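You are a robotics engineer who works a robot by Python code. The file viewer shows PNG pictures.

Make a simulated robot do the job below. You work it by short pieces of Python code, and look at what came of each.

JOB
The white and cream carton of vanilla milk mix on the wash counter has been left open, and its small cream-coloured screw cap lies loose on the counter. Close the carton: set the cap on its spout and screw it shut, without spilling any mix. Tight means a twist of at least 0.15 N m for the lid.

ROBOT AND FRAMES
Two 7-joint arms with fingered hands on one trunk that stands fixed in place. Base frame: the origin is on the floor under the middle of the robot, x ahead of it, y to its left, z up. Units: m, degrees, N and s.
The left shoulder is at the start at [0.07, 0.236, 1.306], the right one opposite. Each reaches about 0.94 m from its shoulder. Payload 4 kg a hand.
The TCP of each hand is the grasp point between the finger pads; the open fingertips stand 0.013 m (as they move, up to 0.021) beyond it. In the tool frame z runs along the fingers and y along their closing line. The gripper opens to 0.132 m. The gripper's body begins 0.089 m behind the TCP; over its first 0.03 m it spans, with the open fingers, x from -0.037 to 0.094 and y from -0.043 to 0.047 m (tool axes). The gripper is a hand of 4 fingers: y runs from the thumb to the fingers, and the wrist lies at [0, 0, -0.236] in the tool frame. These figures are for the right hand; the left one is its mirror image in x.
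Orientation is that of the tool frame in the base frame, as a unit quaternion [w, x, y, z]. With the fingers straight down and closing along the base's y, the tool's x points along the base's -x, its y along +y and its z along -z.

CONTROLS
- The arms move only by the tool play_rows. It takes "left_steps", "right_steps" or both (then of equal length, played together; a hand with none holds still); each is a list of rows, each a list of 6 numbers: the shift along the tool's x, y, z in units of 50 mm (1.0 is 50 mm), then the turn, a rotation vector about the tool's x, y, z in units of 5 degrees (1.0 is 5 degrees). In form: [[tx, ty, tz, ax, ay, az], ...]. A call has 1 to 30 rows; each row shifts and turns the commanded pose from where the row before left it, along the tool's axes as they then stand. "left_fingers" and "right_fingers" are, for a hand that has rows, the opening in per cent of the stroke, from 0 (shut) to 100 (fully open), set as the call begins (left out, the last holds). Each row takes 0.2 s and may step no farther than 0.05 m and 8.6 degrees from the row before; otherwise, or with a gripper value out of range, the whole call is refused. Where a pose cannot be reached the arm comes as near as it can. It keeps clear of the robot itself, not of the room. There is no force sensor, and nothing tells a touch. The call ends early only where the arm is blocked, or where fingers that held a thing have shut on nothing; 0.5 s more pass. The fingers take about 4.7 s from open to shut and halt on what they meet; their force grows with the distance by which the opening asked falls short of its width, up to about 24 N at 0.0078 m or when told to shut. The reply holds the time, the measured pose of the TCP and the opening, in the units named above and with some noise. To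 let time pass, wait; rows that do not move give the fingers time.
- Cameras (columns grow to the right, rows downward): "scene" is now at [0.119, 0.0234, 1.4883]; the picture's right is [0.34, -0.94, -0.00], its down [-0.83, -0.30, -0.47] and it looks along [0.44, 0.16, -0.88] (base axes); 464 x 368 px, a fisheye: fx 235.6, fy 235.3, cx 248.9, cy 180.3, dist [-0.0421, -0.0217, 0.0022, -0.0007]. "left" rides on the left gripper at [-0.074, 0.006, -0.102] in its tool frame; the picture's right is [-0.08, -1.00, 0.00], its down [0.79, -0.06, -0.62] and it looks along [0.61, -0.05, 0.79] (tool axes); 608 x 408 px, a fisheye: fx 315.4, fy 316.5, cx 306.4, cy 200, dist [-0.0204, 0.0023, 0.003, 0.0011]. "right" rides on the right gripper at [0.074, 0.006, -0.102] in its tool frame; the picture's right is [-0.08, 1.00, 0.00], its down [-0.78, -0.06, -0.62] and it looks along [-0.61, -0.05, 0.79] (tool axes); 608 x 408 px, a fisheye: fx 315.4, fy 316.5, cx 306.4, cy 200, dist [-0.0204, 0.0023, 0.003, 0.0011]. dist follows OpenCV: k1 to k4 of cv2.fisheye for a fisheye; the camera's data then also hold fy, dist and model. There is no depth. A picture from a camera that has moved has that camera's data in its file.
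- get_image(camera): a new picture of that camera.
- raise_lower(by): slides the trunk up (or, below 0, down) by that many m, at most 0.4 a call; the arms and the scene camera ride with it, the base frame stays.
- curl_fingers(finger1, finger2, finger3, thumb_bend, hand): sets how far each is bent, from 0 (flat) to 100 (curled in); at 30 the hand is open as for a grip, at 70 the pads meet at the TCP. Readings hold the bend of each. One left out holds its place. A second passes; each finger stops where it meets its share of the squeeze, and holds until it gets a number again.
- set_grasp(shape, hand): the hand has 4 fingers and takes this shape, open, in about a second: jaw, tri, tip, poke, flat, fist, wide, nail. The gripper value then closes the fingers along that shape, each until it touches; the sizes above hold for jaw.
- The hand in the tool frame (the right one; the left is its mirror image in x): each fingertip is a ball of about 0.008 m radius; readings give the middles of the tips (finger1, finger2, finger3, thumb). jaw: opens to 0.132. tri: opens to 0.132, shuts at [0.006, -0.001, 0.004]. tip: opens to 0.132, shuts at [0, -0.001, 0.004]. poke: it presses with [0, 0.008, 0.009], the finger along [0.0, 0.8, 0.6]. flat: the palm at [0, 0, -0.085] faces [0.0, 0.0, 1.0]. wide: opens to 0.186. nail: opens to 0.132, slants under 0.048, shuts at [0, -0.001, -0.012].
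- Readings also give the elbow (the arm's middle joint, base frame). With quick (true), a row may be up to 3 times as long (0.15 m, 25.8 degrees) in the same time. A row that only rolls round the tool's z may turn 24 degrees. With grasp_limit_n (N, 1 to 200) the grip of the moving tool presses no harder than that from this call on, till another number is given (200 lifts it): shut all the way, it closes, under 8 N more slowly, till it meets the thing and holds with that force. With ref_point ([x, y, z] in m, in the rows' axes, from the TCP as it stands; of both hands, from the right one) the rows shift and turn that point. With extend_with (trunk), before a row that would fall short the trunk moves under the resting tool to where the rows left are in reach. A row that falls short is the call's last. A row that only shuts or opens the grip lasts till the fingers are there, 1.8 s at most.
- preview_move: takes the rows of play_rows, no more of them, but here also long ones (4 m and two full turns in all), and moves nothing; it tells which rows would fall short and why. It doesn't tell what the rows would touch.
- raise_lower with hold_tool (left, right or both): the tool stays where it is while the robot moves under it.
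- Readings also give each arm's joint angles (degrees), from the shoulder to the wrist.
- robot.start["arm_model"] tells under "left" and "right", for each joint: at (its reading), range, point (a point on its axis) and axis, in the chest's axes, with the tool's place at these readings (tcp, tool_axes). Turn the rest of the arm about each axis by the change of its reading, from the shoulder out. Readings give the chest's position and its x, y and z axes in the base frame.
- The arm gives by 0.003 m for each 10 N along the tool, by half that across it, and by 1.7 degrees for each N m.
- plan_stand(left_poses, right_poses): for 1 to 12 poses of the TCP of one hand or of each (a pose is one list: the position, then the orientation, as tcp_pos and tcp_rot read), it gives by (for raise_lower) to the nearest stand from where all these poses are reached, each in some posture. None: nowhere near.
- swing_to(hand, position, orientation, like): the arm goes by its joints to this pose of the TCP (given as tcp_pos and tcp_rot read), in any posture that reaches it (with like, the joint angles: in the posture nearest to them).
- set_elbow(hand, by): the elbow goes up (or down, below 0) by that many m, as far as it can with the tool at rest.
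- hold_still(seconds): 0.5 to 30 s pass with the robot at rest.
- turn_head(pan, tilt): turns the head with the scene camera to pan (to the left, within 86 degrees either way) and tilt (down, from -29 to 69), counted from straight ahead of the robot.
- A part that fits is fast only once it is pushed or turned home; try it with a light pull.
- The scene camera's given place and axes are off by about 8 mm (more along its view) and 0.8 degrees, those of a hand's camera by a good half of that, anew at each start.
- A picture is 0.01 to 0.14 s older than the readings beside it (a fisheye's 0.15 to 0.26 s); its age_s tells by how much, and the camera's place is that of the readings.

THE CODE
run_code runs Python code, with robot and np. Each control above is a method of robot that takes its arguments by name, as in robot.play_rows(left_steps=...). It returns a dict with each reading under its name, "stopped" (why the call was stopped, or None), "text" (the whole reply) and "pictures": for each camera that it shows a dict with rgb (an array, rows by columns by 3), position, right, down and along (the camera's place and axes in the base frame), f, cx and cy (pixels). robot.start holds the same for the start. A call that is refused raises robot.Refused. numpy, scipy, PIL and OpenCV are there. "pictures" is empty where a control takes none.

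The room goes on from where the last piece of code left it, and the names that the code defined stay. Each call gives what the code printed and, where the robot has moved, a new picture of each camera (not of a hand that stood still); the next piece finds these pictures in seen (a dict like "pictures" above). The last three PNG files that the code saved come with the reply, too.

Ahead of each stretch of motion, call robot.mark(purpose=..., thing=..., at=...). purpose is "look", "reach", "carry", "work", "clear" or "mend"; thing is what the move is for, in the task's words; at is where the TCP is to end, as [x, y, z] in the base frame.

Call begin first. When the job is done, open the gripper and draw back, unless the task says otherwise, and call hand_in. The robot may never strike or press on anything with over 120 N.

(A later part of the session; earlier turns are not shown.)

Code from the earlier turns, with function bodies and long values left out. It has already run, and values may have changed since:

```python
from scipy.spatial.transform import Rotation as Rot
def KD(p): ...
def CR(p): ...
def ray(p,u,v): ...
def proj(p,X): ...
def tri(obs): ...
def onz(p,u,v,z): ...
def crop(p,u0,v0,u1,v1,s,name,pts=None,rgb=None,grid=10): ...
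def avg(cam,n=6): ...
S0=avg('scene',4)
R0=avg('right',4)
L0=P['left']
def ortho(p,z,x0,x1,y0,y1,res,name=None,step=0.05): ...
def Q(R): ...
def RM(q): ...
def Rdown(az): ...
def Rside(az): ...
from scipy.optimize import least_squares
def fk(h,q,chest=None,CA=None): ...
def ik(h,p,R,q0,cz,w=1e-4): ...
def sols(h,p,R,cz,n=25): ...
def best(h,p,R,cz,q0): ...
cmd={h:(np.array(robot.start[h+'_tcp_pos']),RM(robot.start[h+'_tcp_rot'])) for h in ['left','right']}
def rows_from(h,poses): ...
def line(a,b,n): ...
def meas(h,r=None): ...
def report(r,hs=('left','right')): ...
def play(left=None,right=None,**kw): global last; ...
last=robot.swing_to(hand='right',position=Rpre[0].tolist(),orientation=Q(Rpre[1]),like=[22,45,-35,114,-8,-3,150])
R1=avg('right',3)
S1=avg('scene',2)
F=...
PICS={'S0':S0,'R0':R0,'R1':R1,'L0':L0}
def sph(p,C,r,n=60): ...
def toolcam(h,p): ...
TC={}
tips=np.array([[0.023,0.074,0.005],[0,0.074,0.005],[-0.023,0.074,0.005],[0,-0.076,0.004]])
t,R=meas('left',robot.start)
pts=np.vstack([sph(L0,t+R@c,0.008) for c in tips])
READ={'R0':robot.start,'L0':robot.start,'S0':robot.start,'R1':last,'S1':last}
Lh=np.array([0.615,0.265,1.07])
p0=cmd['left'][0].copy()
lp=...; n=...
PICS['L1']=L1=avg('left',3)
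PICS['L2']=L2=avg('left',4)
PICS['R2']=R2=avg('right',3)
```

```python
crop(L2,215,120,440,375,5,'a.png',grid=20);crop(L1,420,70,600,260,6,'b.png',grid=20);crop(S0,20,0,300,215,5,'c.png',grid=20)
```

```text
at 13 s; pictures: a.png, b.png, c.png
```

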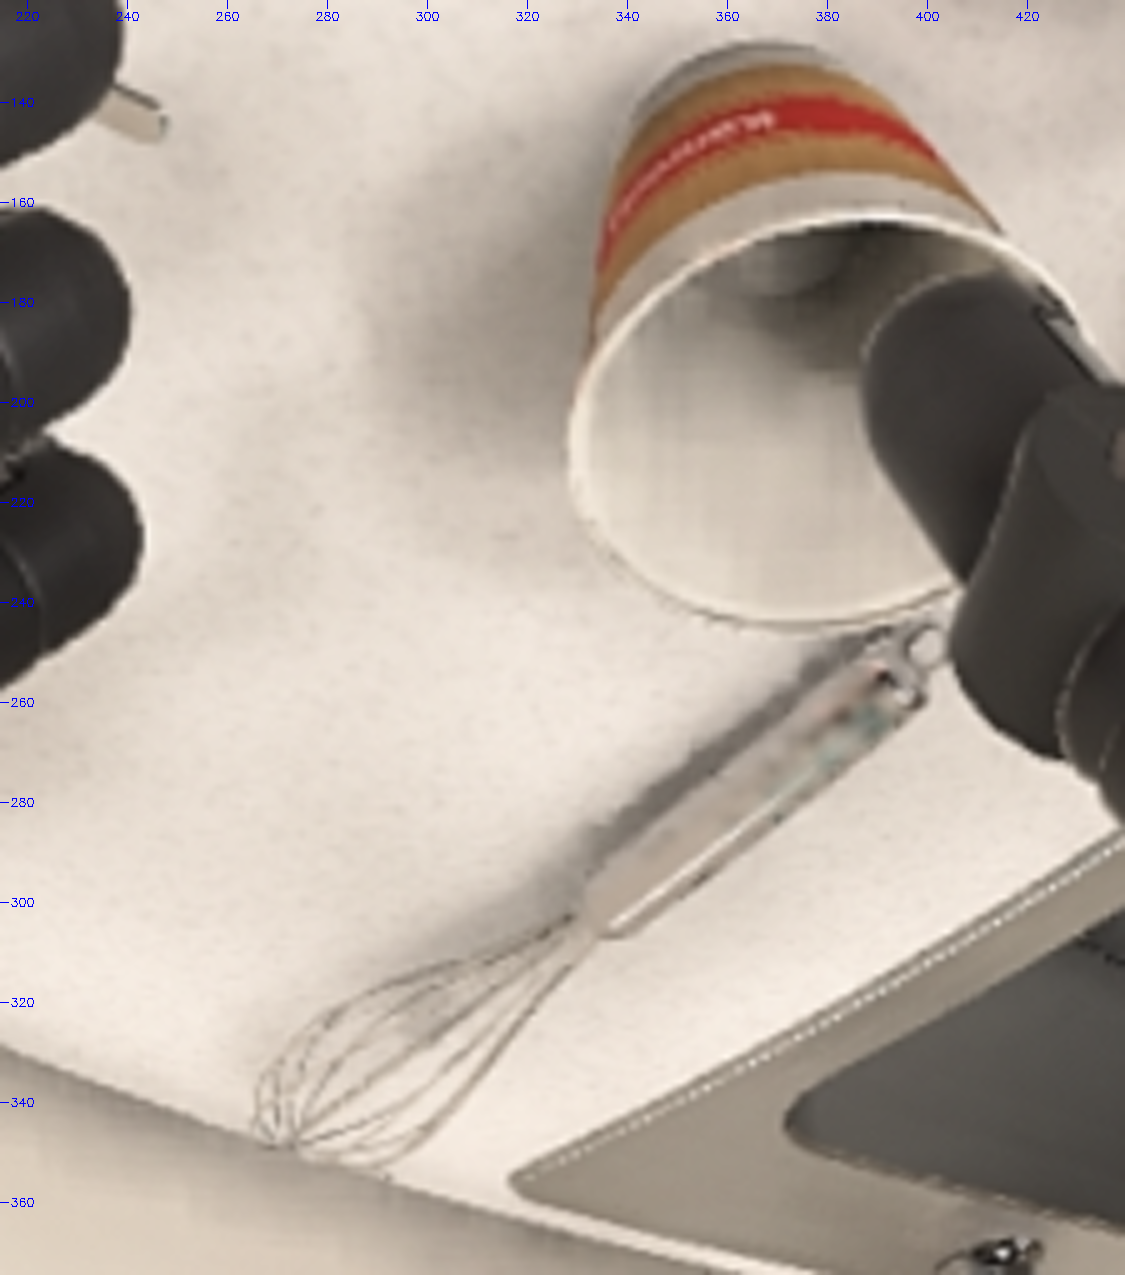

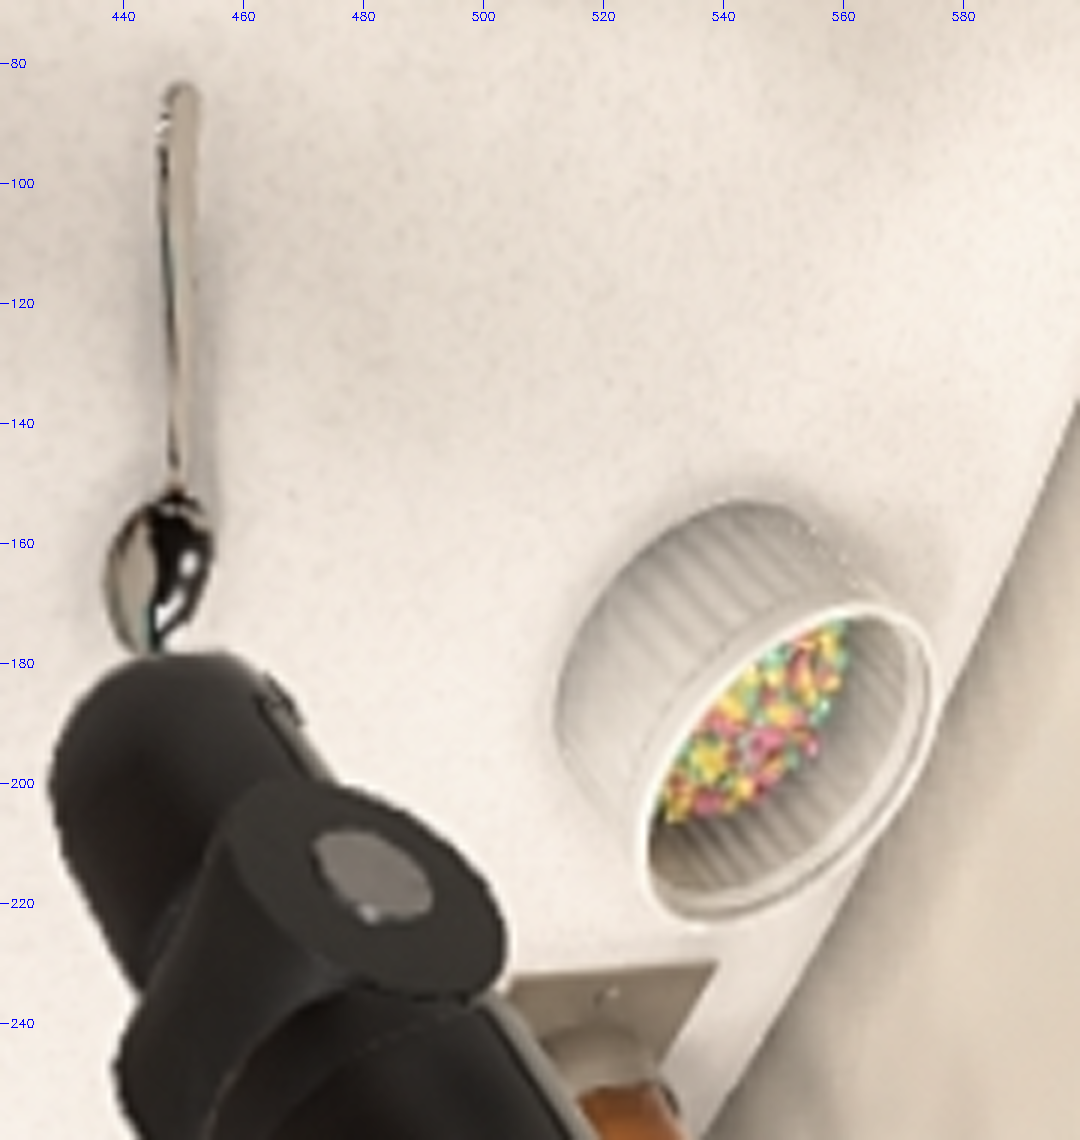

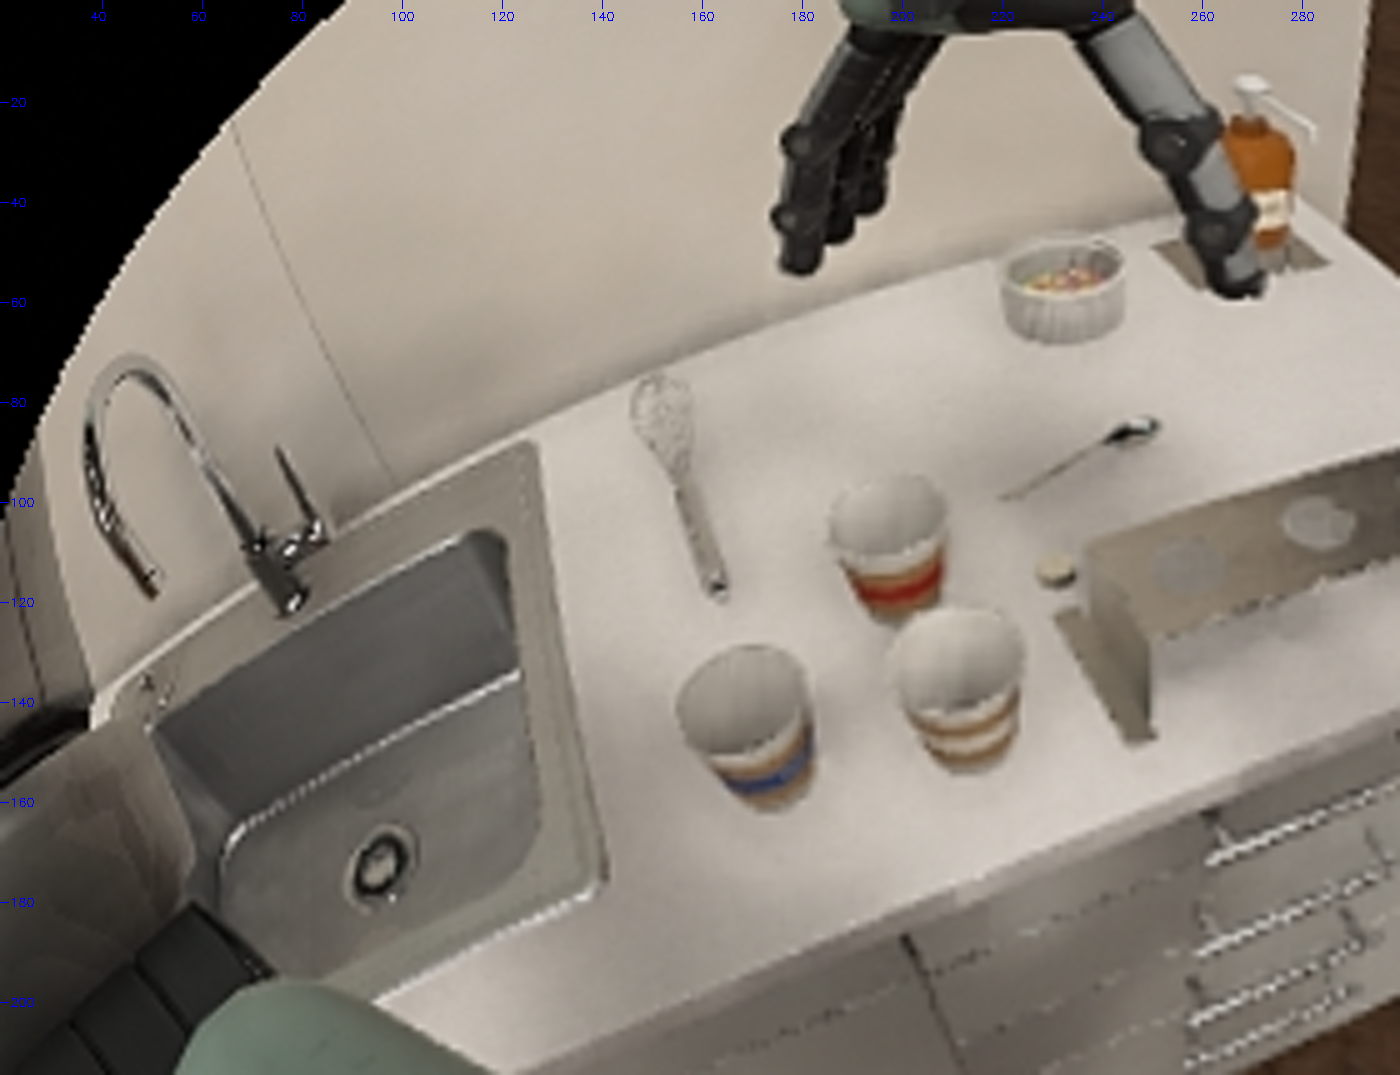

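```python
from scipy.ndimage import map_coordinates,gaussian_filter
def nomcam(h):
    s=1 if h=='right' else -1
    u=np.array([s*0.997,0.078,0]);u/=np.linalg.norm(u)
    al=-u*np.sin(np.radians(38))+np.array([0,0,np.cos(np.radians(38))]);ri=np.array([-0.078,s*0.997,0]);ri/=np.linalg.norm(ri)
    return np.array([s*0.074,0.0058,-0.102]),np.stack([ri,np.cross(al,ri),al],1)
def orthn(R):
    U,_,V=np.linalg.svd(R);return U@V
def toolpose(h,p):
    c,Rc=nomcam(h);R=orthn(CR(p))@Rc.T;return p['position']-R@c,R
def radial(p,c,r0,r1,angs,sign=0,ch=None):
    g=p['rgb'].astype(float);g=g.mean(2) if ch is None else g@np.array(ch)
    out=[];rr=np.arange(r0,r1,0.1)
    for a in np.radians(angs):
        v=map_coordinates(g,[c[1]+rr*np.sin(a),c[0]+rr*np.cos(a)],order=3)
        d=np.gradient(gaussian_filter(v,4));i=np.argmax(np.abs(d) if sign==0 else sign*d)
        out.append((c[0]+rr[i]*np.cos(a),c[1]+rr[i]*np.sin(a)))
    return np.array(out)
TIPOBS=[]
def addtip(pic,idx,c,r,a0,a1,ch=None):
    e=radial(PICS[pic],c,r-5,r+5,np.linspace(a0,a1,7),1,ch);TIPOBS.append((pic,idx,e));return e
e2=np.vstack([addtip('L2',0,(217,124),21,-50,60),addtip('L2',1,(221,181),19,-50,55),addtip('L2',2,(225,227),18,-40,50),addtip('L2',3,(409,197),22,170,250)])
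red=[1,0,0]
e1=np.vstack([addtip('L1',1,(176,178),19,-50,40,red),addtip('L1',2,(184,223),18,-60,30,red),addtip('L1',3,(450,201),22,170,250)])
e0=np.vstack([addtip('L0',0,(119,125),20,-90,0),addtip('L0',1,(131,176),18,-80,10),addtip('L0',3,(489,205),21,180,270,red)])
e3=np.vstack([addtip('R0',0,(482,128),19,150,260),addtip('R0',1,(472,174),18,175,260),addtip('R0',2,(461,213),16,170,250)])
e4=addtip('R1',3,(150,195),19,-100,10)
crop(L2,170,90,460,260,4,'a.png',e2);crop(L1,150,140,480,260,3,'b.png',e1);crop(R0,420,95,520,240,5,'c.png',e3)
F['spout']['L1']=(264.7,386.5);F['topFL']['L1']=(245.3,370.5);F['topBL']['L1']=(284.3,372.8);F['topFR']['L1']=(248.7,387);F['topBR']['L1']=(282.8,389.4)
F['botFL']['L1']=(258,272.7);F['rackFR']['L1']=(275.5,283.7);F['rackBR']['L1']=(334.8,284);F['rackFL']['L1']=(258.3,108.5);F['hole3']['L1']=(305.3,264.3)
F['footL1']['L1']=(252.6,68.8)
F['footL2']={'L1':(254,84.4),'R1':(67.5,268.5),'S0':(251,147)}
F['footL3']={'L1':(356.6,68.3),'L2':(342.2,47.4),'S0':(230,123)}
F['footL4']={'L1':(355.6,84.3),'L2':(322.5,32.3)}
F['cap']={'L1':(383,85.8),'L2':(298.6,66.6),'S0':(230.8,112.4)}
F['spoon']={'L1':(450,83.3),'L2':(248.3,145.3),'S0':(219,99.3),'R1':(107,180.7)}
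F['whisk']={'L2':(394.5,257),'S0':(163.2,116.8),'R0':(588,131.5)}
F['sinkc']={'L2':(316,356),'S0':(127,87.7)}
F['drain']={'L0':(66,96),'S0':(95.7,172.8)}
F['soap']={'L1':(539,229.5),'S0':(249.5,49.3)}
del F['cupred']
CAMOF={'S':'scene','L':'left','R':'right'}
def corr(p,e,dp=None):
    R=orthn(CR(p));q=dict(p);q['position']=p['position']+R@e[:3];R=R@Rot.from_rotvec(e[3:]).as_matrix()
    if dp is not None: q['position']=q['position']+dp[:3];R=Rot.from_rotvec(dp[3:]).as_matrix()@R
    q['right'],q['down'],q['along']=R.T;return q
def tipnom(r,h,i):
    t=np.array(r[h+'_fingertips']);s=1 if h=='right' else -1
    o=r[h+'_opening'];y=0.5*(t[:3,1].mean()+o/2+0.008) if i<3 else 0.3*t[3,1]-0.7*(o/2+0.0098)
    z=(t[:,2].sum()+0.001)/4-(0.001 if i==3 else 0)
    return np.array([[0.023*s,0,-0.023*s,0][i],y,z])
def BA():
    names=list(F);pics=sorted({c for o in F.values() for c in o})
    X0=np.array([tri([(PICS[c],*o[c]) for c in o])[0] for o in F.values()])
    def un(x):
        E={c:x[6*i:6*i+6] for i,c in enumerate(['scene','left','right'])};rad=x[18:20]
        D={c:x[20+6*i:26+6*i] for i,c in enumerate(pics)};return E,rad,D,x[20+6*len(pics):].reshape(-1,3)
    def f(x,verb=False):
        E,rad,D,X=un(x);res=[]
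        C={c:corr(PICS[c],E[CAMOF[c[0]]],D[c]) for c in pics}
        for k,Xk in zip(names,X):
            rr=[proj(C[c],Xk)[0]-F[k][c] for c in F[k]];res+=[r/0.6 for r in rr]
            if verb:print(k,Xk,{c:r.round(1).tolist() for c,r in zip(F[k],rr)})
        for pic,i,e in TIPOBS:
            h=CAMOF[pic[0]];t,R=toolpose(h,PICS[pic]);c=corr(PICS[pic],E[h]);Cc=(t+R@tipnom(READ[pic],h,i)-c['position'])@CR(c);L=np.linalg.norm(Cc)
            r=(np.arccos(TD[(pic,i)]@Cc/L)-np.arcsin(rad[int(i==3)]/L))*316;res.append(r/2.0)
            if verb:print(pic,i,r.round(1))
        res.append(E['scene']/[.006,.006,.012,.01,.01,.01])
        for h in ['left','right']:res.append(E[h]/[.004,.004,.008,.006,.006,.006])
        for c in pics:res.append(D[c]/[.0005,.0005,.0005,.001,.001,.001])
        res.append((rad-[.008,.0095])/.0005)
        return np.concatenate(res)
    TD={(pic,i):np.array([ray(PICS[pic],*uv)[1]@np.linalg.inv(CR(PICS[pic])).T for uv in e]) for pic,i,e in TIPOBS}
    x0=np.r_[np.zeros(18),.008,.0095,np.zeros(6*len(pics)),X0.ravel()]
    s=least_squares(f,x0,loss='soft_l1',f_scale=1.5,x_scale=0.001)
    f(s.x,True);E,rad,D,X=un(s.x);sd=np.sqrt(np.diag(np.linalg.inv(s.jac.T@s.jac)))
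    for i,c in enumerate(E):print(c,E[c][:3]*1000,np.degrees(E[c][3:]),'sd',(sd[6*i:6*i+3]*1000).round(1),np.degrees(sd[6*i+3:6*i+6]).round(2))
    print(rad);print({c:(D[c]*1000).round(1).tolist() for c in D})
    return E,dict(zip(names,X)),D
E,XX,DD=BA()
```

```text
spout [ 0.7841 -0.1294  1.1122] {'S0': [0.4, -0.8], 'R0': [0.3, 1.8], 'R1': [-0.1, 0.8], 'L1': [-0.2, 0.1]}
topFL [ 0.7343 -0.1129  1.1021] {'S0': [0.9, 0.2], 'R0': [-0.0, -0.0], 'R1': [-0.1, -0.2], 'L1': [0.2, -0.4]}
topFR [ 0.7909 -0.1827  1.102 ] {'S0': [0.0, -0.1], 'R0': [-0.2, -0.1], 'R1': [-0.1, 0.2], 'L1': [0.2, 0.5]}
topBL [ 0.779  -0.0771  1.1017] {'S0': [-0.4, 0.3], 'R0': [0.2, 0.5], 'R1': [0.1, 0.2], 'L1': [-0.2, 0.2]}
topBR [ 0.836  -0.1455  1.102 ] {'S0': [-0.0, 0.2], 'R0': [0.3, -0.0], 'R1': [0.1, 0.2], 'L1': [-0.0, 0.6]}
botFL [ 0.737  -0.1139  0.9101] {'S0': [-1.1, 0.7], 'R0': [-0.0, -0.7], 'R1': [0.2, -0.3], 'L1': [-0.1, 0.4]}
corner [ 0.7941 -0.1927  0.9137] {'S0': [0.1, -0.1], 'R0': [0.2, 0.4], 'R1': [-0.0, 0.3]}
cornerlow [ 0.7929 -0.1931  0.8857] {'S0': [-0.0, 0.4], 'R0': [0.1, 0.2], 'R1': [-0.0, 0.0]}
house [ 0.763  -0.152   0.9696] {'R0': [0.1, 0.4], 'R1': [-0.0, 0.2]}
sun [ 0.7733 -0.1651  0.9769] {'R0': [0.0, 0.1], 'R1': [-0.0, 0.0]}
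footR1 [ 0.7094 -0.0489  0.9125] {'S0': [-0.2, -0.4], 'R0': [-0.1, 0.0], 'R1': [-0.0, 0.1]}
footR2 [ 0.7241 -0.0612  0.9099] {'S0': [0.2, 0.6], 'R0': [0.2, 0.0], 'R1': [0.0, -0.1]}
rackFR [ 0.7204 -0.0368  0.9837] {'S0': [0.4, -0.3], 'R0': [-0.2, -0.4], 'R1': [-0.1, 0.0], 'L1': [0.3, 0.1]}
rackBR [0.7825 0.0268 0.9845] {'S0': [-0.8, -0.3], 'R0': [-0.8, -0.2], 'R1': [0.0, -0.7], 'L1': [-0.2, -0.4]}
rackFL [0.5275 0.1569 0.983 ] {'S0': [0.4, -0.4], 'R1': [0.3, -0.2], 'L1': [-0.2, -0.3]}
footL1 [0.5013 0.1623 0.9106] {'S0': [0.1, 0.1], 'R1': [-0.2, 0.1], 'L1': [0.2, 0.1]}
hole3 [0.7186 0.0282 0.9838] {'S0': [-0.2, -0.3], 'R0': [-0.2, -0.0], 'R1': [0.1, -0.4], 'L1': [-0.3, -0.4]}
footL2 [0.5151 0.1484 0.9097] {'L1': [-0.1, -0.1], 'R1': [0.1, -0.1], 'S0': [-0.0, -0.1]}
footL3 [0.5886 0.2466 0.9034] {'L1': [-0.2, 0.1], 'L2': [-0.0, 0.2], 'S0': [-0.0, 0.2]}
footL4 [0.6035 0.2327 0.9025] {'L1': [0.3, -0.1], 'L2': [0.1, -0.2]}
cap [0.6245 0.2578 0.9139] {'L1': [1.3, 0.2], 'L2': [0.3, -0.3], 'S0': [-0.0, 0.5]}
spoon [0.6779 0.3266 0.9113] {'L1': [-0.1, -0.4], 'L2': [-0.2, -0.3], 'S0': [-0.3, 0.1], 'R1': [0.1, -0.9]}
whisk [0.5349 0.4727 0.9286] {'L2': [-0.0, 0.1], 'S0': [0.2, -1.0], 'R0': [-0.2, -0.8]}
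sinkc [0.6433 0.7499 0.9249] {'L2': [-0.1, 0.3], 'S0': [0.2, 0.8]}
drain [0.3023 0.7925 0.7374] {'L0': [-0.1, 0.0], 'S0': [0.1, 0.0]}
soap [1.066  0.3447 0.9109] {'L1': [-0.1, -0.1], 'S0': [0.1, -0.4]}
L2 0 [ 0.8  0.9  0.8  0.6  0.1 -0.1 -0.4]
L2 1 [ 0.5  0.1  0.1  0.1  0.3 -0.2 -0.3]
L2 2 [ 0.  -0.1  0.2  0.3 -0.2 -0.4 -0.5]
L2 3 [-0.3 -0.3 -1.  -0.4 -0.8 -0.6 -0.1]
L1 1 [-1.2 -1.2 -0.8 -0.8 -0.9 -0.8 -0.3]
L1 2 [-1.7 -1.5 -1.4 -0.9 -1.6 -0.9 -0.5]
L1 3 [-0.1  0.1 -0.6 -1.  -1.1 -0.9 -0.9]
L0 0 [ 0.5 -0.   0.7  0.7  0.1  1.1  0.3]
L0 1 [1.  1.  1.  0.8 0.7 0.4 0.1]
L0 3 [ 0.3  0.1 -0.1  0.   0.1  0.4  1. ]
R0 0 [ 0.6  0.3  0.3  0.1  0.2 -0.2 -0.3]
R0 1 [ 0.6  0.2  0.1 -0.1 -0.4 -0.7 -0.6]
R0 2 [ 0.7  0.   0.2  0.1 -0.3 -0.1 -0.2]
R1 3 [0.4 0.1 0.1 0.3 0.1 0.7 1.2]
scene [3.8108 0.2301 2.8637] [-0.2927  0.4843  0.215 ] sd [3.8 3.5 2.7] [0.28 0.26 0.2 ]
left [-2.9312 -3.1143 12.1629] [ 0.0119  0.1628 -0.3733] sd [0.6 0.4 0.6] [0.12 0.16 0.13]
right [-1.7667 -0.5646 -4.3231] [-0.609   0.0788  0.0134] sd [0.6 0.5 0.7] [0.1  0.1  0.13]
[0.0078 0.0087]
{'L0': [-0.0, 0.0, 0.0, 0.0, 0.0, -0.0], 'L1': [-0.1, 0.3, 0.1, 0.0, -0.1, 0.1], 'L2': [-0.2, -0.4, -0.0, -0.2, 0.2, -0.2], 'R0': [0.1, -0.1, 0.2, -0.6, -0.6, 0.4], 'R1': [0.2, 0.1, -0.3, 0.5, 0.1, -0.7], 'S0': [0.0, -0.0, -0.0, -0.1, 0.0, -0.1]}
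at 13 s; pictures: a.png, b.png, c.png
```

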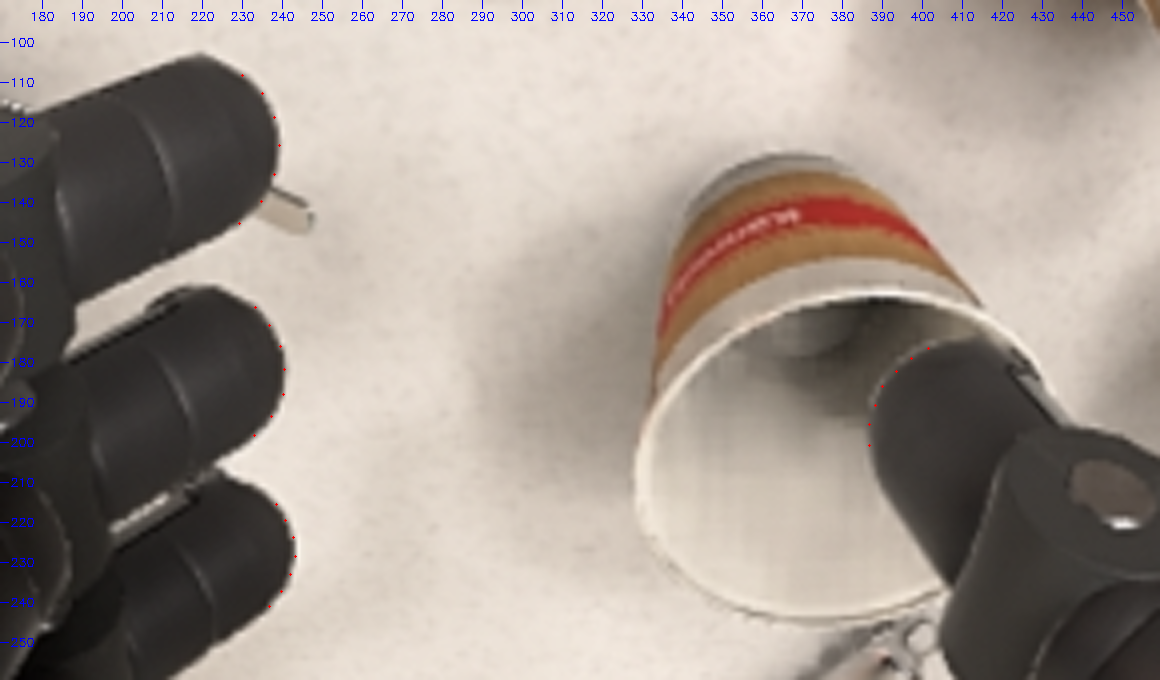

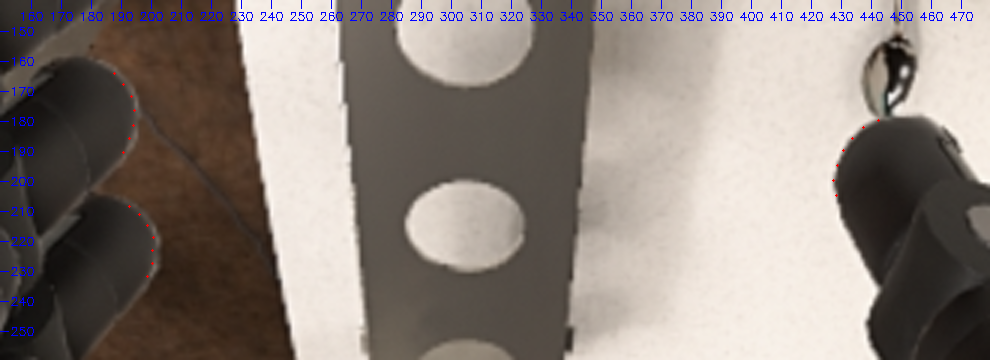

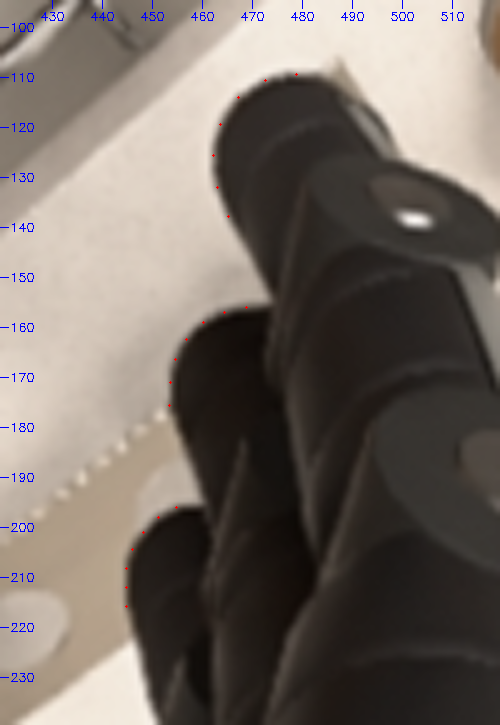

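```python
def C(name): return corr(PICS[name],E[CAMOF[name[0]]])
for z in [0.914,0.922]: print(onz(C('L2'),298.6,66.6,z),onz(C('L1'),383,85.8,z),np.linalg.norm(onz(C('L2'),281.8,66,z)-onz(C('L2'),315.8,66,z)))
print('edge',[onz(C('R1'),*uv,0.912) for uv in [(366.3,250.5),(210,276.3),(100,287.3),(30,290.7)]])
print('cup red rim',[onz(C('L2'),*uv,0.992) for uv in [(328,210),(345,177),(385,161),(420,170)]])
print('cup white rim',[onz(C('L2'),*uv,0.992) for uv in [(463,90),(475,47),(480,125)]])
def tp(h,p):
    t,R=toolpose(h,p);print(h,'cam-derived tcp',t,'dp',(t-cmd[h][0]),'drot',Rot.from_matrix(R@cmd[h][1].T).as_rotvec(degrees=True).round(2));return t,R
tp('left',L2);tp('right',R2)
CART=np.array([0.785,-0.1296]);AZ=39.3;zc=Rside(AZ)[:,2]
G=np.array([*CART,1.060])
robot.mark(purpose='reach',thing='screw cap (left hand) and carton (right hand)',at=[0.624,0.256,0.925])
def ease(a,b,n):
    rv=Rot.from_matrix(a[1].T@b[1]).as_rotvec();ss=np.arange(1,n+1)/n;ss=0.4*ss+0.6*(3*ss**2-2*ss**3)
    return [(a[0]+(np.array(b[0])-a[0])*s,a[1]@Rot.from_rotvec(rv*s).as_matrix()) for s in ss]
play(left=ease(cmd['left'],(np.array([0.624,0.2565,0.965]),Rdown(-10)),9),right=ease(cmd['right'],(G-0.035*zc,Rside(AZ)),9),left_fingers=36,right_fingers=92)
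def snap(cam,name,n=3):
    robot.get_image(camera=cam);PICS[name]=avg(cam,n);READ[name]=last;return PICS[name]
L3=snap('left','L3');R3=snap('right','R3');tp('left',L3);tp('right',R3)
crop(L3,0,0,608,408,2,'a.png',grid=50);crop(R3,0,0,608,408,2,'b.png',grid=50)
```

```text
[0.625  0.2585 0.914 ] [0.6231 0.2564 0.914 ] 0.026971803151473076
[0.6246 0.2565 0.922 ] [0.62   0.2567 0.922 ] 0.02610502482856349
edge [array([ 0.7959, -0.1918,  0.912 ]), array([ 0.6604, -0.0584,  0.912 ]), array([0.5441, 0.0569, 0.912 ]), array([0.4348, 0.1666, 0.912 ])]
cup red rim [array([0.6102, 0.3417, 0.992 ]), array([0.5978, 0.3144, 0.992 ]), array([0.5715, 0.3038, 0.992 ]), array([0.5464, 0.3122, 0.992 ])]
cup white rim [array([0.5232, 0.2551, 0.992 ]), array([0.5179, 0.2274, 0.992 ]), array([0.5066, 0.2788, 0.992 ])]
left cam-derived tcp [0.6161 0.2665 1.0729] dp [0.0011 0.0015 0.0029] drot [ 0.34 -0.21  0.22]
right cam-derived tcp [ 0.6445 -0.2333  1.1198] dp [-0.0005  0.0017 -0.0002] drot [-0.08  0.12  0.26]
t 15.5 stopped None chest [0.0055, -0.0008, 1.306]
left [0.6244 0.2588 0.9656] dp [0.0004 0.0023 0.0006] drot(base) [ 0.24 -0.1   0.02] open 0.0471 q [106.0, 29.7, -124.8, 77.6, -66.5, 18.7, 127.7] elbow [0.3772, 0.3831, 1.3771]
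   bend [56.0, 56.0, 56.0, 56.0] tips [[-0.0236, 0.0326, 0.0046], [0.0, 0.0316, 0.0048], [0.0232, 0.0318, 0.0045], [0.0001, -0.0337, 0.0039]]
right [ 0.7569 -0.1523  1.0581] dp [-0.001  -0.0005 -0.0019] drot(base) [ 0.26  0.01 -0.23] open 0.1201 q [30.1, 37.5, -33.5, 85.4, -14.1, 9.1, 135.4] elbow [0.2368, -0.4317, 1.0699]
   bend [33.0, 33.0, 33.0, 34.0] tips [[0.0232, 0.0679, 0.0057], [0.0001, 0.068, 0.0052], [-0.0229, 0.0682, 0.0047], [0.0005, -0.0704, 0.0044]]
left cam-derived tcp [0.6234 0.2582 0.9667] dp [-0.0006  0.0017  0.0017] drot [ 0.1  -0.08 -0.  ]
right cam-derived tcp [ 0.7579 -0.1512  1.0588] dp [ 0.      0.0005 -0.0012] drot [ 0.23 -0.05 -0.1 ]
at 16 s; pictures: scene, right, left, a.png, b.png
```

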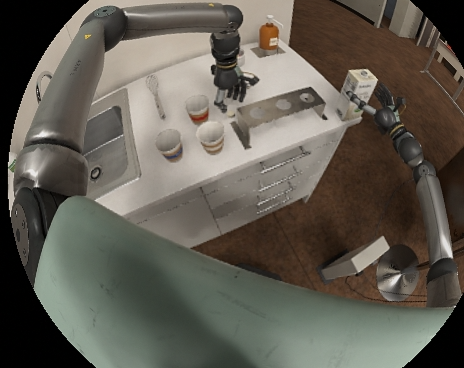

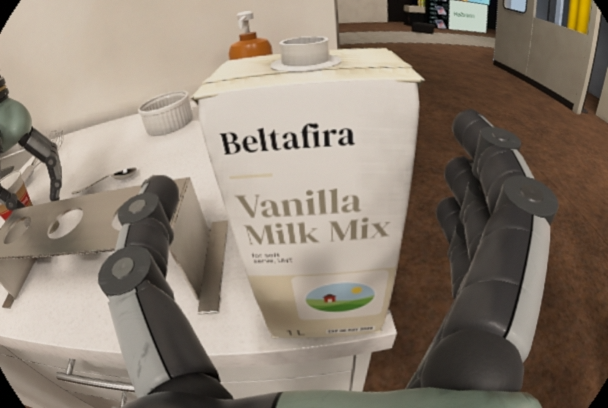

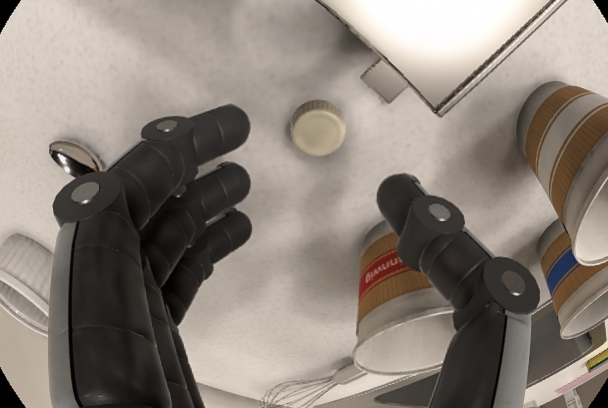

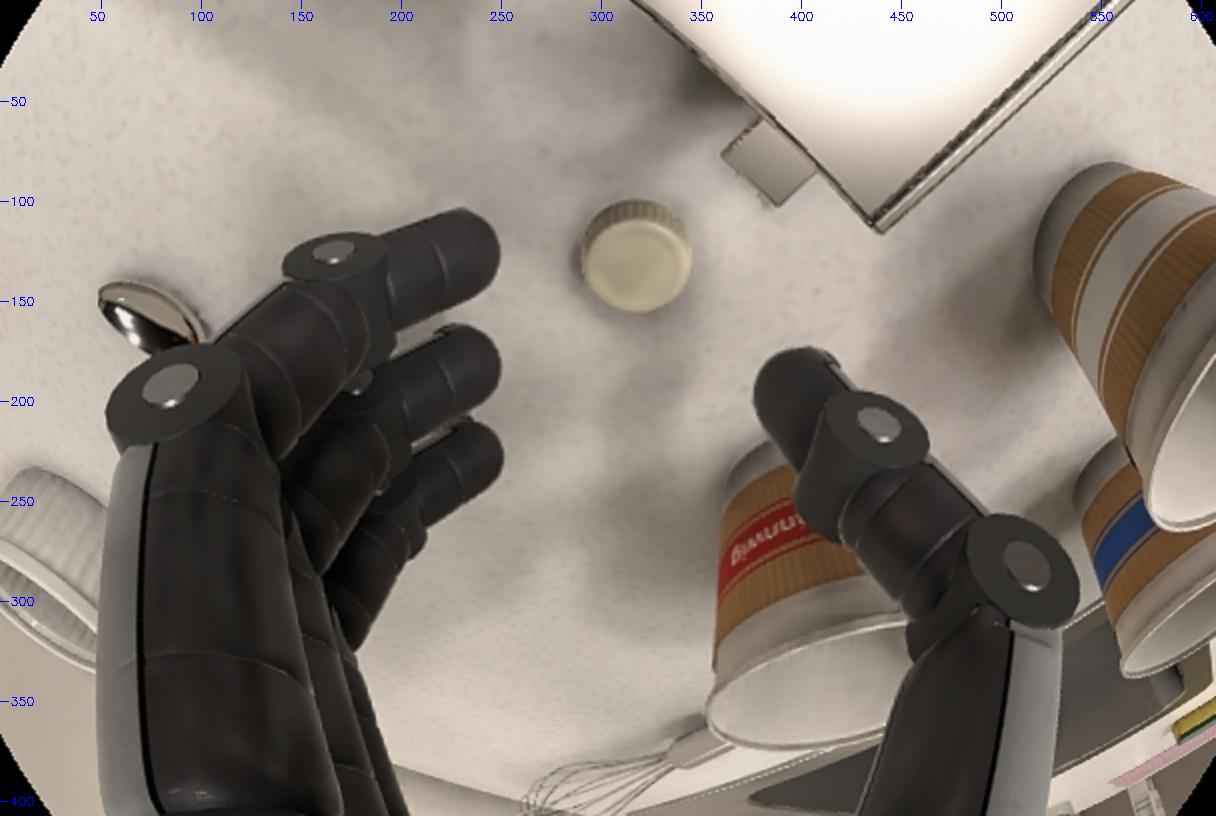

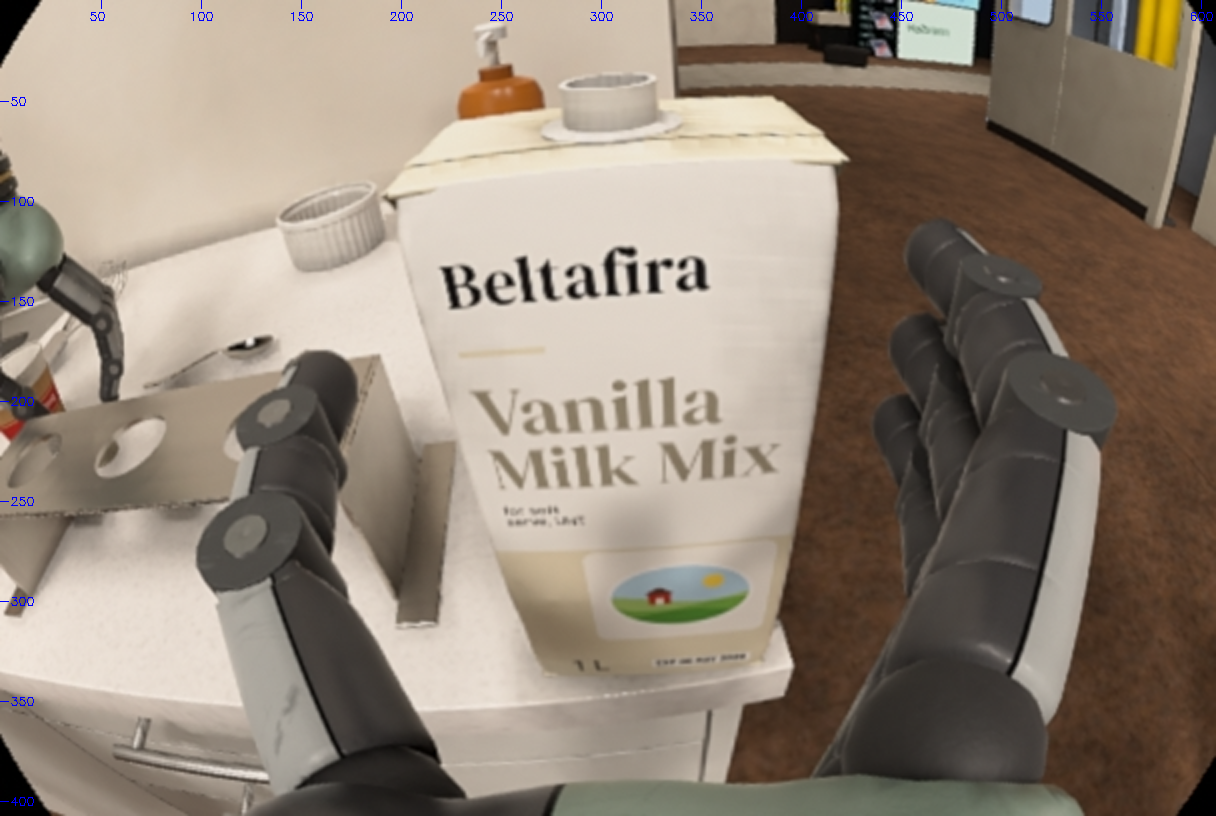

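```python
crop(L3,275,55,450,165,7,'a.png');crop(R3,185,25,430,110,6,'b.png');crop(R3,185,265,405,355,6,'c.png')
```

```text
at 16 s; pictures: a.png, b.png, c.png
```

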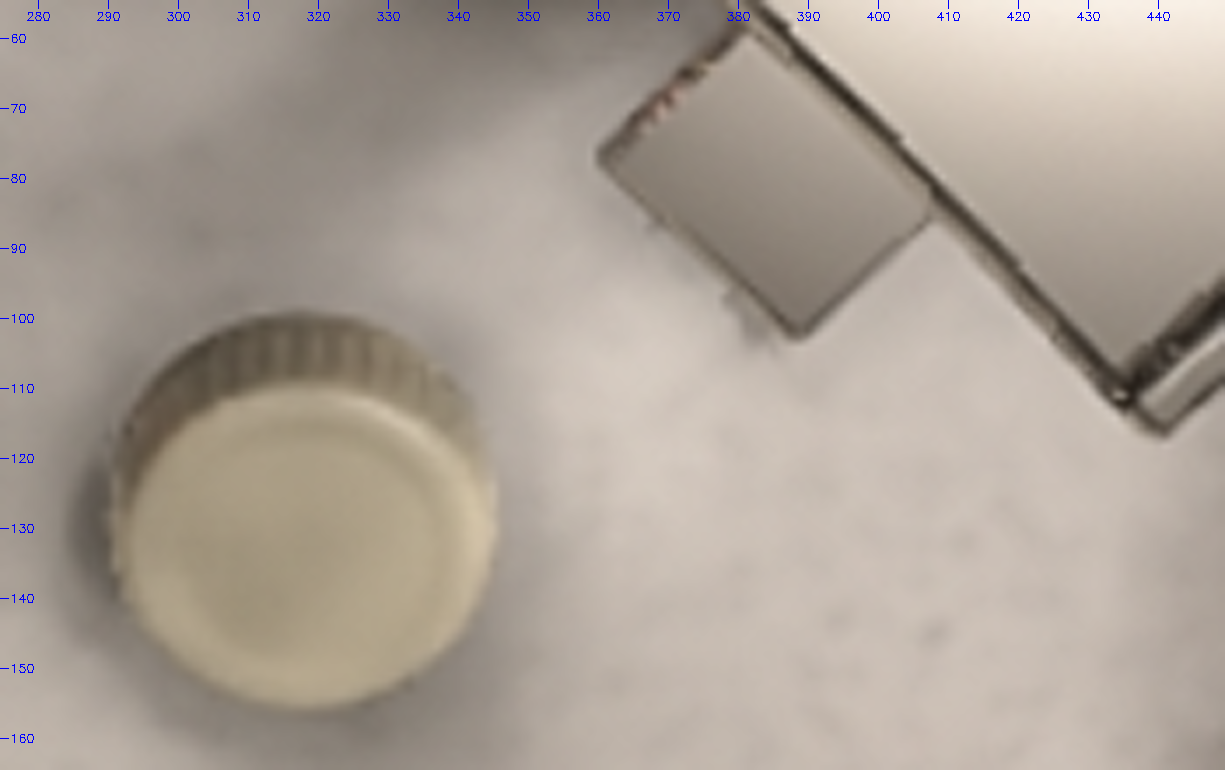

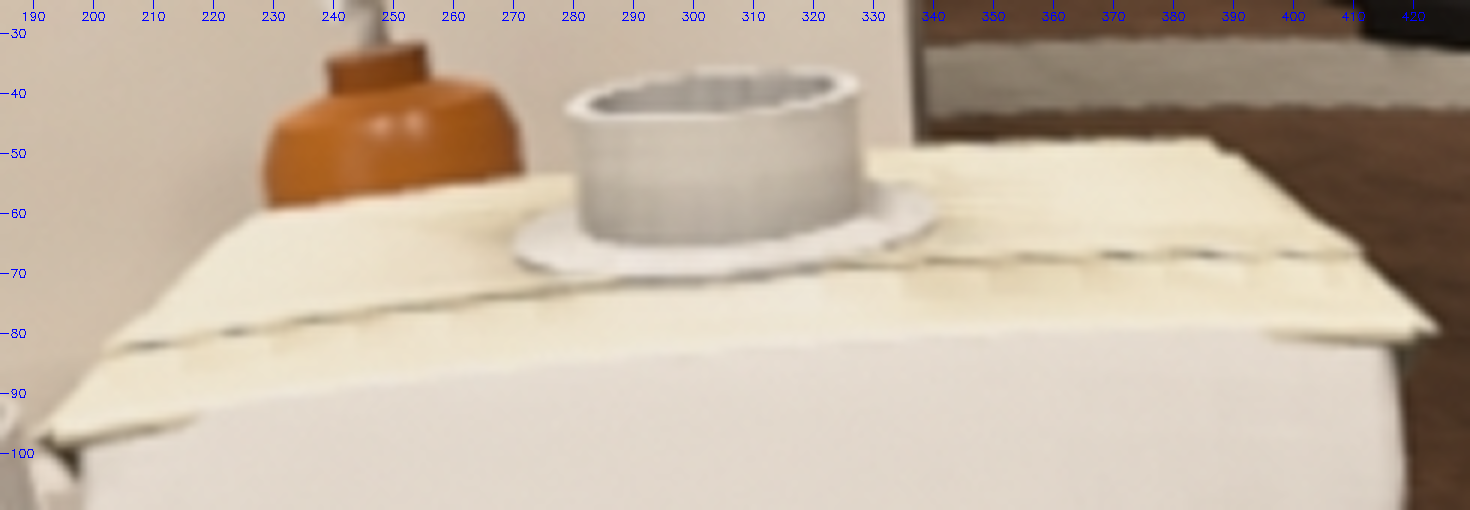

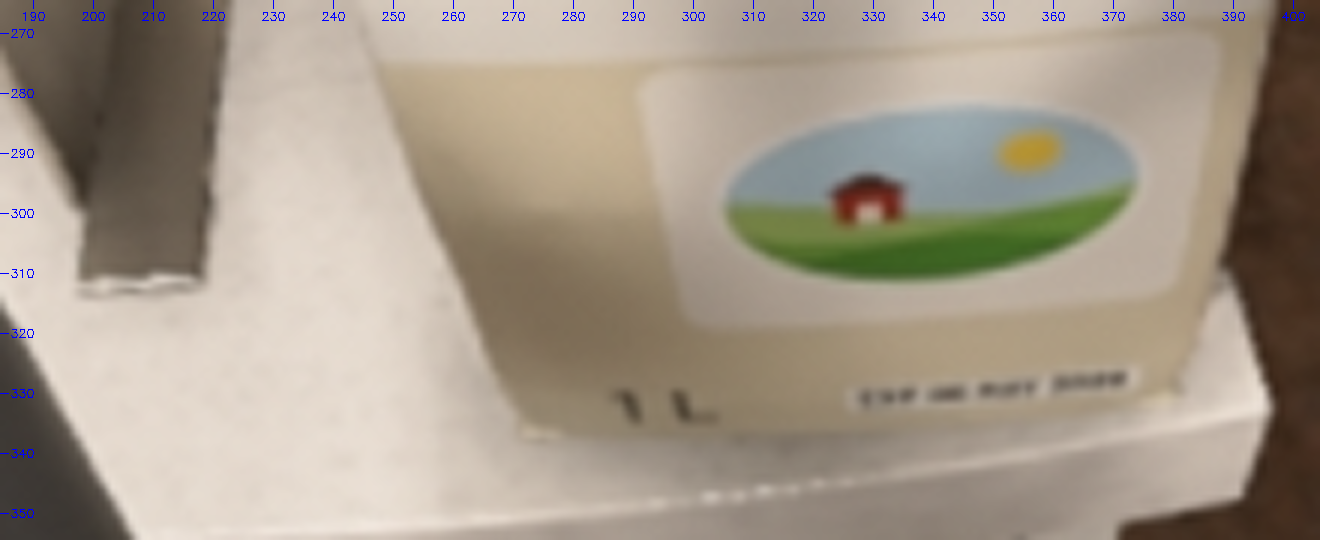

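```python
F['footL3']['L3']=(388.7,103.5);F['footL4']['L3']=(359.7,77);F['cap']['L3']=(318.3,132.8)
F['rackBL']={'L3':(440.5,117),'L1':(350.5,107.5),'S0':(237,108)}
F['speck1']={'L3':(408,145.2),'L2':(359.5,75)};F['speck2']={'L3':(392.5,140.5),'L2':(350,73.5)}
F['spout']['R3']=(303.4,40.2);F['topFL']['R3']=(190.3,97.3);F['topFR']['R3']=(424.3,79.3);F['topBR']['R3']=(386,47.5);F['topBL']['R3']=(227.5,60)
F['house']['R3']=(329.3,298);F['sun']['R3']=(356,289.6);F['corner']['R3']=(396.5,332.7);F['cornerlow']['R3']=(391.7,347.2);F['footR1']['R3']=(197.5,313.8);F['footR2']['R3']=(218.7,312.5);F['botFL']['R3']=(271.3,337.5)
del F['spout']['R0']
addtip('L3',0,(228,126),21,-50,60);addtip('L3',1,(231,183),19,-50,55);addtip('L3',2,(233,228),18,-40,50);addtip('L3',3,(398,196),22,170,250)
def BA():
    names=list(F);pics=sorted({c for o in F.values() for c in o})
    X0=np.array([tri([(C(c),*o[c]) for c in o])[0] for o in F.values()])
    dread={c:np.array(READ[c][CAMOF[c[0]]+'_tcp_pos'])-toolpose(CAMOF[c[0]],PICS[c])[0] for c in pics if c[0]!='S'}
    def un(x):
        E={c:x[6*i:6*i+6] for i,c in enumerate(['scene','left','right'])};rad=x[18:21]
        D={c:x[21+6*i:27+6*i] for i,c in enumerate(pics)};return E,rad,D,x[21+6*len(pics):].reshape(-1,3)
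    def f(x,verb=False):
        E,rad,D,X=un(x);res=[]
        Cm={c:corr(PICS[c],E[CAMOF[c[0]]],D[c]) for c in pics}
        for k,Xk in zip(names,X):
            rr=[proj(Cm[c],Xk)[0]-F[k][c] for c in F[k]];res+=[r/0.5 for r in rr]
            if k[:4]=='foot':res.append([(Xk[2]-rad[2]-0.001)/0.0007])
            if k[:5]=='speck' or k in('corner','botFL'):res.append([(Xk[2]-rad[2])/0.0005])
            if verb:print(k,Xk,{c:r.round(1).tolist() for c,r in zip(F[k],rr)})
        for pic,i,e in TIPOBS:
            h=CAMOF[pic[0]];t,R=toolpose(h,PICS[pic]);c=corr(PICS[pic],E[h]);Cc=(t+R@tipnom(READ[pic],h,i)-c['position'])@CR(c);L=np.linalg.norm(Cc)
            r=(np.arccos(TD[(pic,i)]@Cc/L)-np.arcsin(rad[int(i==3)]/L))*316;res.append(r/2.0)
        res.append(E['scene']/[.006,.006,.012,.01,.01,.01])
        for h in ['left','right']:res.append(E[h]/[.004,.004,.008,.006,.006,.006])
        for c in pics:
            w=2 if c in('L1','R1') else 1
            res.append(D[c]/[.001,.001,.001,.0015,.0015,.0015]/w)
            if c in dread:res.append((D[c][:3]-dread[c])/0.001/w)
        res.append((rad[:2]-[.008,.0095])/.0005)
        return np.concatenate(res)
    TD={(pic,i):np.array([ray(PICS[pic],*uv)[1]@np.linalg.inv(CR(PICS[pic])).T for uv in e]) for pic,i,e in TIPOBS}
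    x0=np.r_[E['scene'],E['left'],E['right'],.008,.0095,0.91,np.zeros(6*len(pics)),X0.ravel()]
    s=least_squares(f,x0,loss='soft_l1',f_scale=1.5,x_scale=0.001,max_nfev=15)
    f(s.x,True);E2,rad,D,X=un(s.x);sd=np.sqrt(np.diag(np.linalg.inv(s.jac.T@s.jac)))
    for i,c in enumerate(E2):print(c,E2[c][:3]*1000,np.degrees(E2[c][3:]),'sd',(sd[6*i:6*i+3]*1000).round(1),np.degrees(sd[6*i+3:6*i+6]).round(2))
    print(rad,sd[18:21]);print({c:(D[c]*1000).round(1).tolist() for c in D})
    return E2,dict(zip(names,X)),D
E,XX,DD=BA()
def C(name): return corr(PICS[name],E[CAMOF[name[0]]],DD.get(name))
def TCAM(h,p):
    c,Rc=nomcam(h);q=dict(p);q['position']=c;q['right'],q['down'],q['along']=Rc.T;return corr(q,E[h])
def totool(h,name,X):
    a=C(name);b=TCAM(h,a);return ((X-a['position'])@CR(a))@CR(b).T+b['position']
print('cap in L3 tool',totool('left','L3',XX['cap']),'counter',totool('left','L3',XX['speck1']),'rack',totool('left','L3',XX['rackBL']))
for k in ['spout','topFL','topFR','topBL','topBR','botFL']:print(k,totool('right','R3',XX[k]))
```

```text
spout [ 0.7849 -0.1298  1.1129] {'S0': [0.6, -0.9], 'R1': [0.1, 0.0], 'L1': [0.0, 0.5], 'R3': [-0.1, 0.2]}
topFL [ 0.7344 -0.113   1.1015] {'S0': [0.9, 0.4], 'R0': [-0.1, -0.3], 'R1': [-0.3, 0.5], 'L1': [0.3, -0.9], 'R3': [0.1, -0.5]}
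topFR [ 0.7913 -0.1831  1.1017] {'S0': [0.1, 0.0], 'R0': [-0.4, -0.1], 'R1': [-0.1, 0.5], 'L1': [0.2, 0.2], 'R3': [-0.0, -0.2]}
topBL [ 0.7803 -0.0778  1.1019] {'S0': [-0.1, 0.2], 'R0': [-0.1, 1.0], 'R1': [0.9, -0.1], 'L1': [0.2, 0.4], 'R3': [-0.5, 0.4]}
topBR [ 0.8357 -0.1452  1.1023] {'S0': [-0.0, 0.2], 'R0': [0.5, -0.0], 'R1': [-0.8, 0.1], 'L1': [-0.1, 0.5], 'R3': [0.4, 0.1]}
botFL [ 0.7368 -0.1141  0.9104] {'S0': [-1.0, 0.8], 'R0': [-0.0, -0.7], 'R1': [-0.2, -0.3], 'L1': [-0.2, 0.2], 'R3': [0.3, -0.0]}
corner [ 0.7969 -0.1921  0.9105] {'S0': [-0.3, -0.0], 'R0': [0.5, 0.3], 'R1': [0.2, 0.4], 'R3': [-0.0, 0.0]}
cornerlow [ 0.796  -0.1925  0.8832] {'S0': [-0.3, 0.3], 'R0': [0.4, 0.5], 'R1': [0.4, -0.6], 'R3': [-0.1, 0.6]}
house [ 0.7654 -0.1511  0.967 ] {'R0': [0.5, 0.3], 'R1': [0.2, 0.4], 'R3': [-0.0, -0.1]}
sun [ 0.7758 -0.1642  0.9746] {'R0': [0.5, 0.1], 'R1': [0.1, 0.1], 'R3': [0.0, 0.0]}
footR1 [ 0.7102 -0.0485  0.9113] {'S0': [-0.3, -0.3], 'R0': [-0.0, 0.0], 'R1': [0.1, 0.2], 'R3': [-0.0, -0.1]}
footR2 [ 0.7246 -0.0612  0.9098] {'S0': [0.2, 0.6], 'R0': [0.1, 0.2], 'R1': [0.1, -0.3], 'R3': [-0.2, -0.1]}
rackFR [ 0.7206 -0.037   0.9838] {'S0': [0.5, -0.2], 'R0': [-0.3, -0.4], 'R1': [-0.2, 0.0], 'L1': [0.4, 0.0]}
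rackBR [0.7824 0.0264 0.9847] {'S0': [-0.7, -0.2], 'R0': [-0.9, -0.2], 'R1': [-0.1, -0.6], 'L1': [-0.3, -0.3]}
rackFL [0.5275 0.1566 0.9832] {'S0': [0.5, -0.3], 'R1': [0.3, -0.1], 'L1': [-0.2, -0.4]}
footL1 [0.5012 0.162  0.9111] {'S0': [0.3, 0.1], 'R1': [-0.4, 0.1], 'L1': [0.2, 0.0]}
hole3 [0.7187 0.028  0.9839] {'S0': [-0.1, -0.2], 'R0': [-0.3, 0.0], 'R1': [-0.0, -0.3], 'L1': [-0.2, -0.4]}
footL2 [0.515  0.148  0.9107] {'L1': [-0.1, -0.0], 'R1': [-0.2, -0.3], 'S0': [0.2, -0.1]}
footL3 [0.5864 0.246  0.9106] {'L1': [-0.4, 0.4], 'L2': [2.0, 1.1], 'S0': [-0.2, -0.6], 'L3': [-0.4, -0.2]}
footL4 [0.6009 0.2318 0.9109] {'L1': [-0.2, 0.7], 'L2': [2.2, 0.0], 'L3': [-0.3, 0.2]}
cap [0.6225 0.2568 0.918 ] {'L1': [0.9, 0.4], 'L2': [1.0, -0.3], 'S0': [0.0, 0.3], 'L3': [-0.1, 0.1]}
spoon [0.6771 0.3263 0.9113] {'L1': [-0.0, -0.9], 'L2': [-0.7, -0.3], 'S0': [-0.3, 0.4], 'R1': [-0.2, -0.5]}
whisk [0.5338 0.4737 0.9276] {'L2': [-0.2, 0.1], 'S0': [-0.1, -0.5], 'R0': [-0.3, -1.4]}
sinkc [0.6432 0.7506 0.9256] {'L2': [-0.4, 0.7], 'S0': [0.1, 0.9]}
drain [0.3022 0.7927 0.7375] {'L0': [-0.1, -0.1], 'S0': [0.1, 0.2]}
soap [1.0637 0.3441 0.9117] {'L1': [-0.1, -0.2], 'S0': [0.1, -0.2]}
rackBL [0.5902 0.2208 0.9854] {'L3': [0.1, -0.1], 'L1': [0.1, -0.1], 'S0': [-0.3, -0.8]}
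speck1 [0.5762 0.2672 0.9166] {'L3': [0.3, -0.0], 'L2': [-0.7, -0.2]}
speck2 [0.5832 0.2673 0.9107] {'L3': [0.3, 0.1], 'L2': [-0.7, -0.2]}
scene [3.8082 0.105  2.7253] [-0.286   0.4709  0.2244] sd [3.6 3.3 2.6] [0.26 0.25 0.19]
left [-2.9381 -3.1621 12.3886] [-0.0399  0.1323 -0.3863] sd [0.5 0.4 0.6] [0.18 0.17 0.13]
right [-1.8812 -0.6959 -4.7476] [-0.5976  0.0786  0.0244] sd [0.6 0.5 0.7] [0.13 0.12 0.13]
[0.0078 0.0088 0.9103] [0.0002 0.0003 0.0012]
{'L0': [0.0, -0.2, -0.3, 0.1, -0.1, -0.1], 'L1': [-0.2, 0.3, -0.1, -0.7, -0.0, 0.9], 'L2': [-1.6, -0.8, -0.4, 0.3, 0.5, -1.0], 'L3': [2.1, 0.1, -0.4, 0.1, -0.5, -0.1], 'R0': [0.5, -0.3, 0.4, -0.4, -0.1, 0.7], 'R1': [0.5, -0.4, -0.7, 1.1, 0.1, -0.6], 'R3': [-1.5, -0.1, 0.1, -0.1, 0.5, 0.1], 'S0': [0.1, -0.1, 0.1, 0.2, 0.0, -0.1]}
cap in L3 tool [-0.0021 -0.0027  0.0483] counter [ 0.0002 -0.0501  0.0497] rack [-0.043  -0.0282 -0.0192]
spout [0.054  0.0012 0.0359]
topFL [ 0.0425 -0.0437  0.0074]
topFR [0.043  0.0466 0.0071]
topBL [ 0.0428 -0.042   0.0652]
topBR [0.0434 0.0453 0.0655]
botFL [-0.1486 -0.0408  0.008 ]
at 16 s; pictures: none, as the robot has not moved
```

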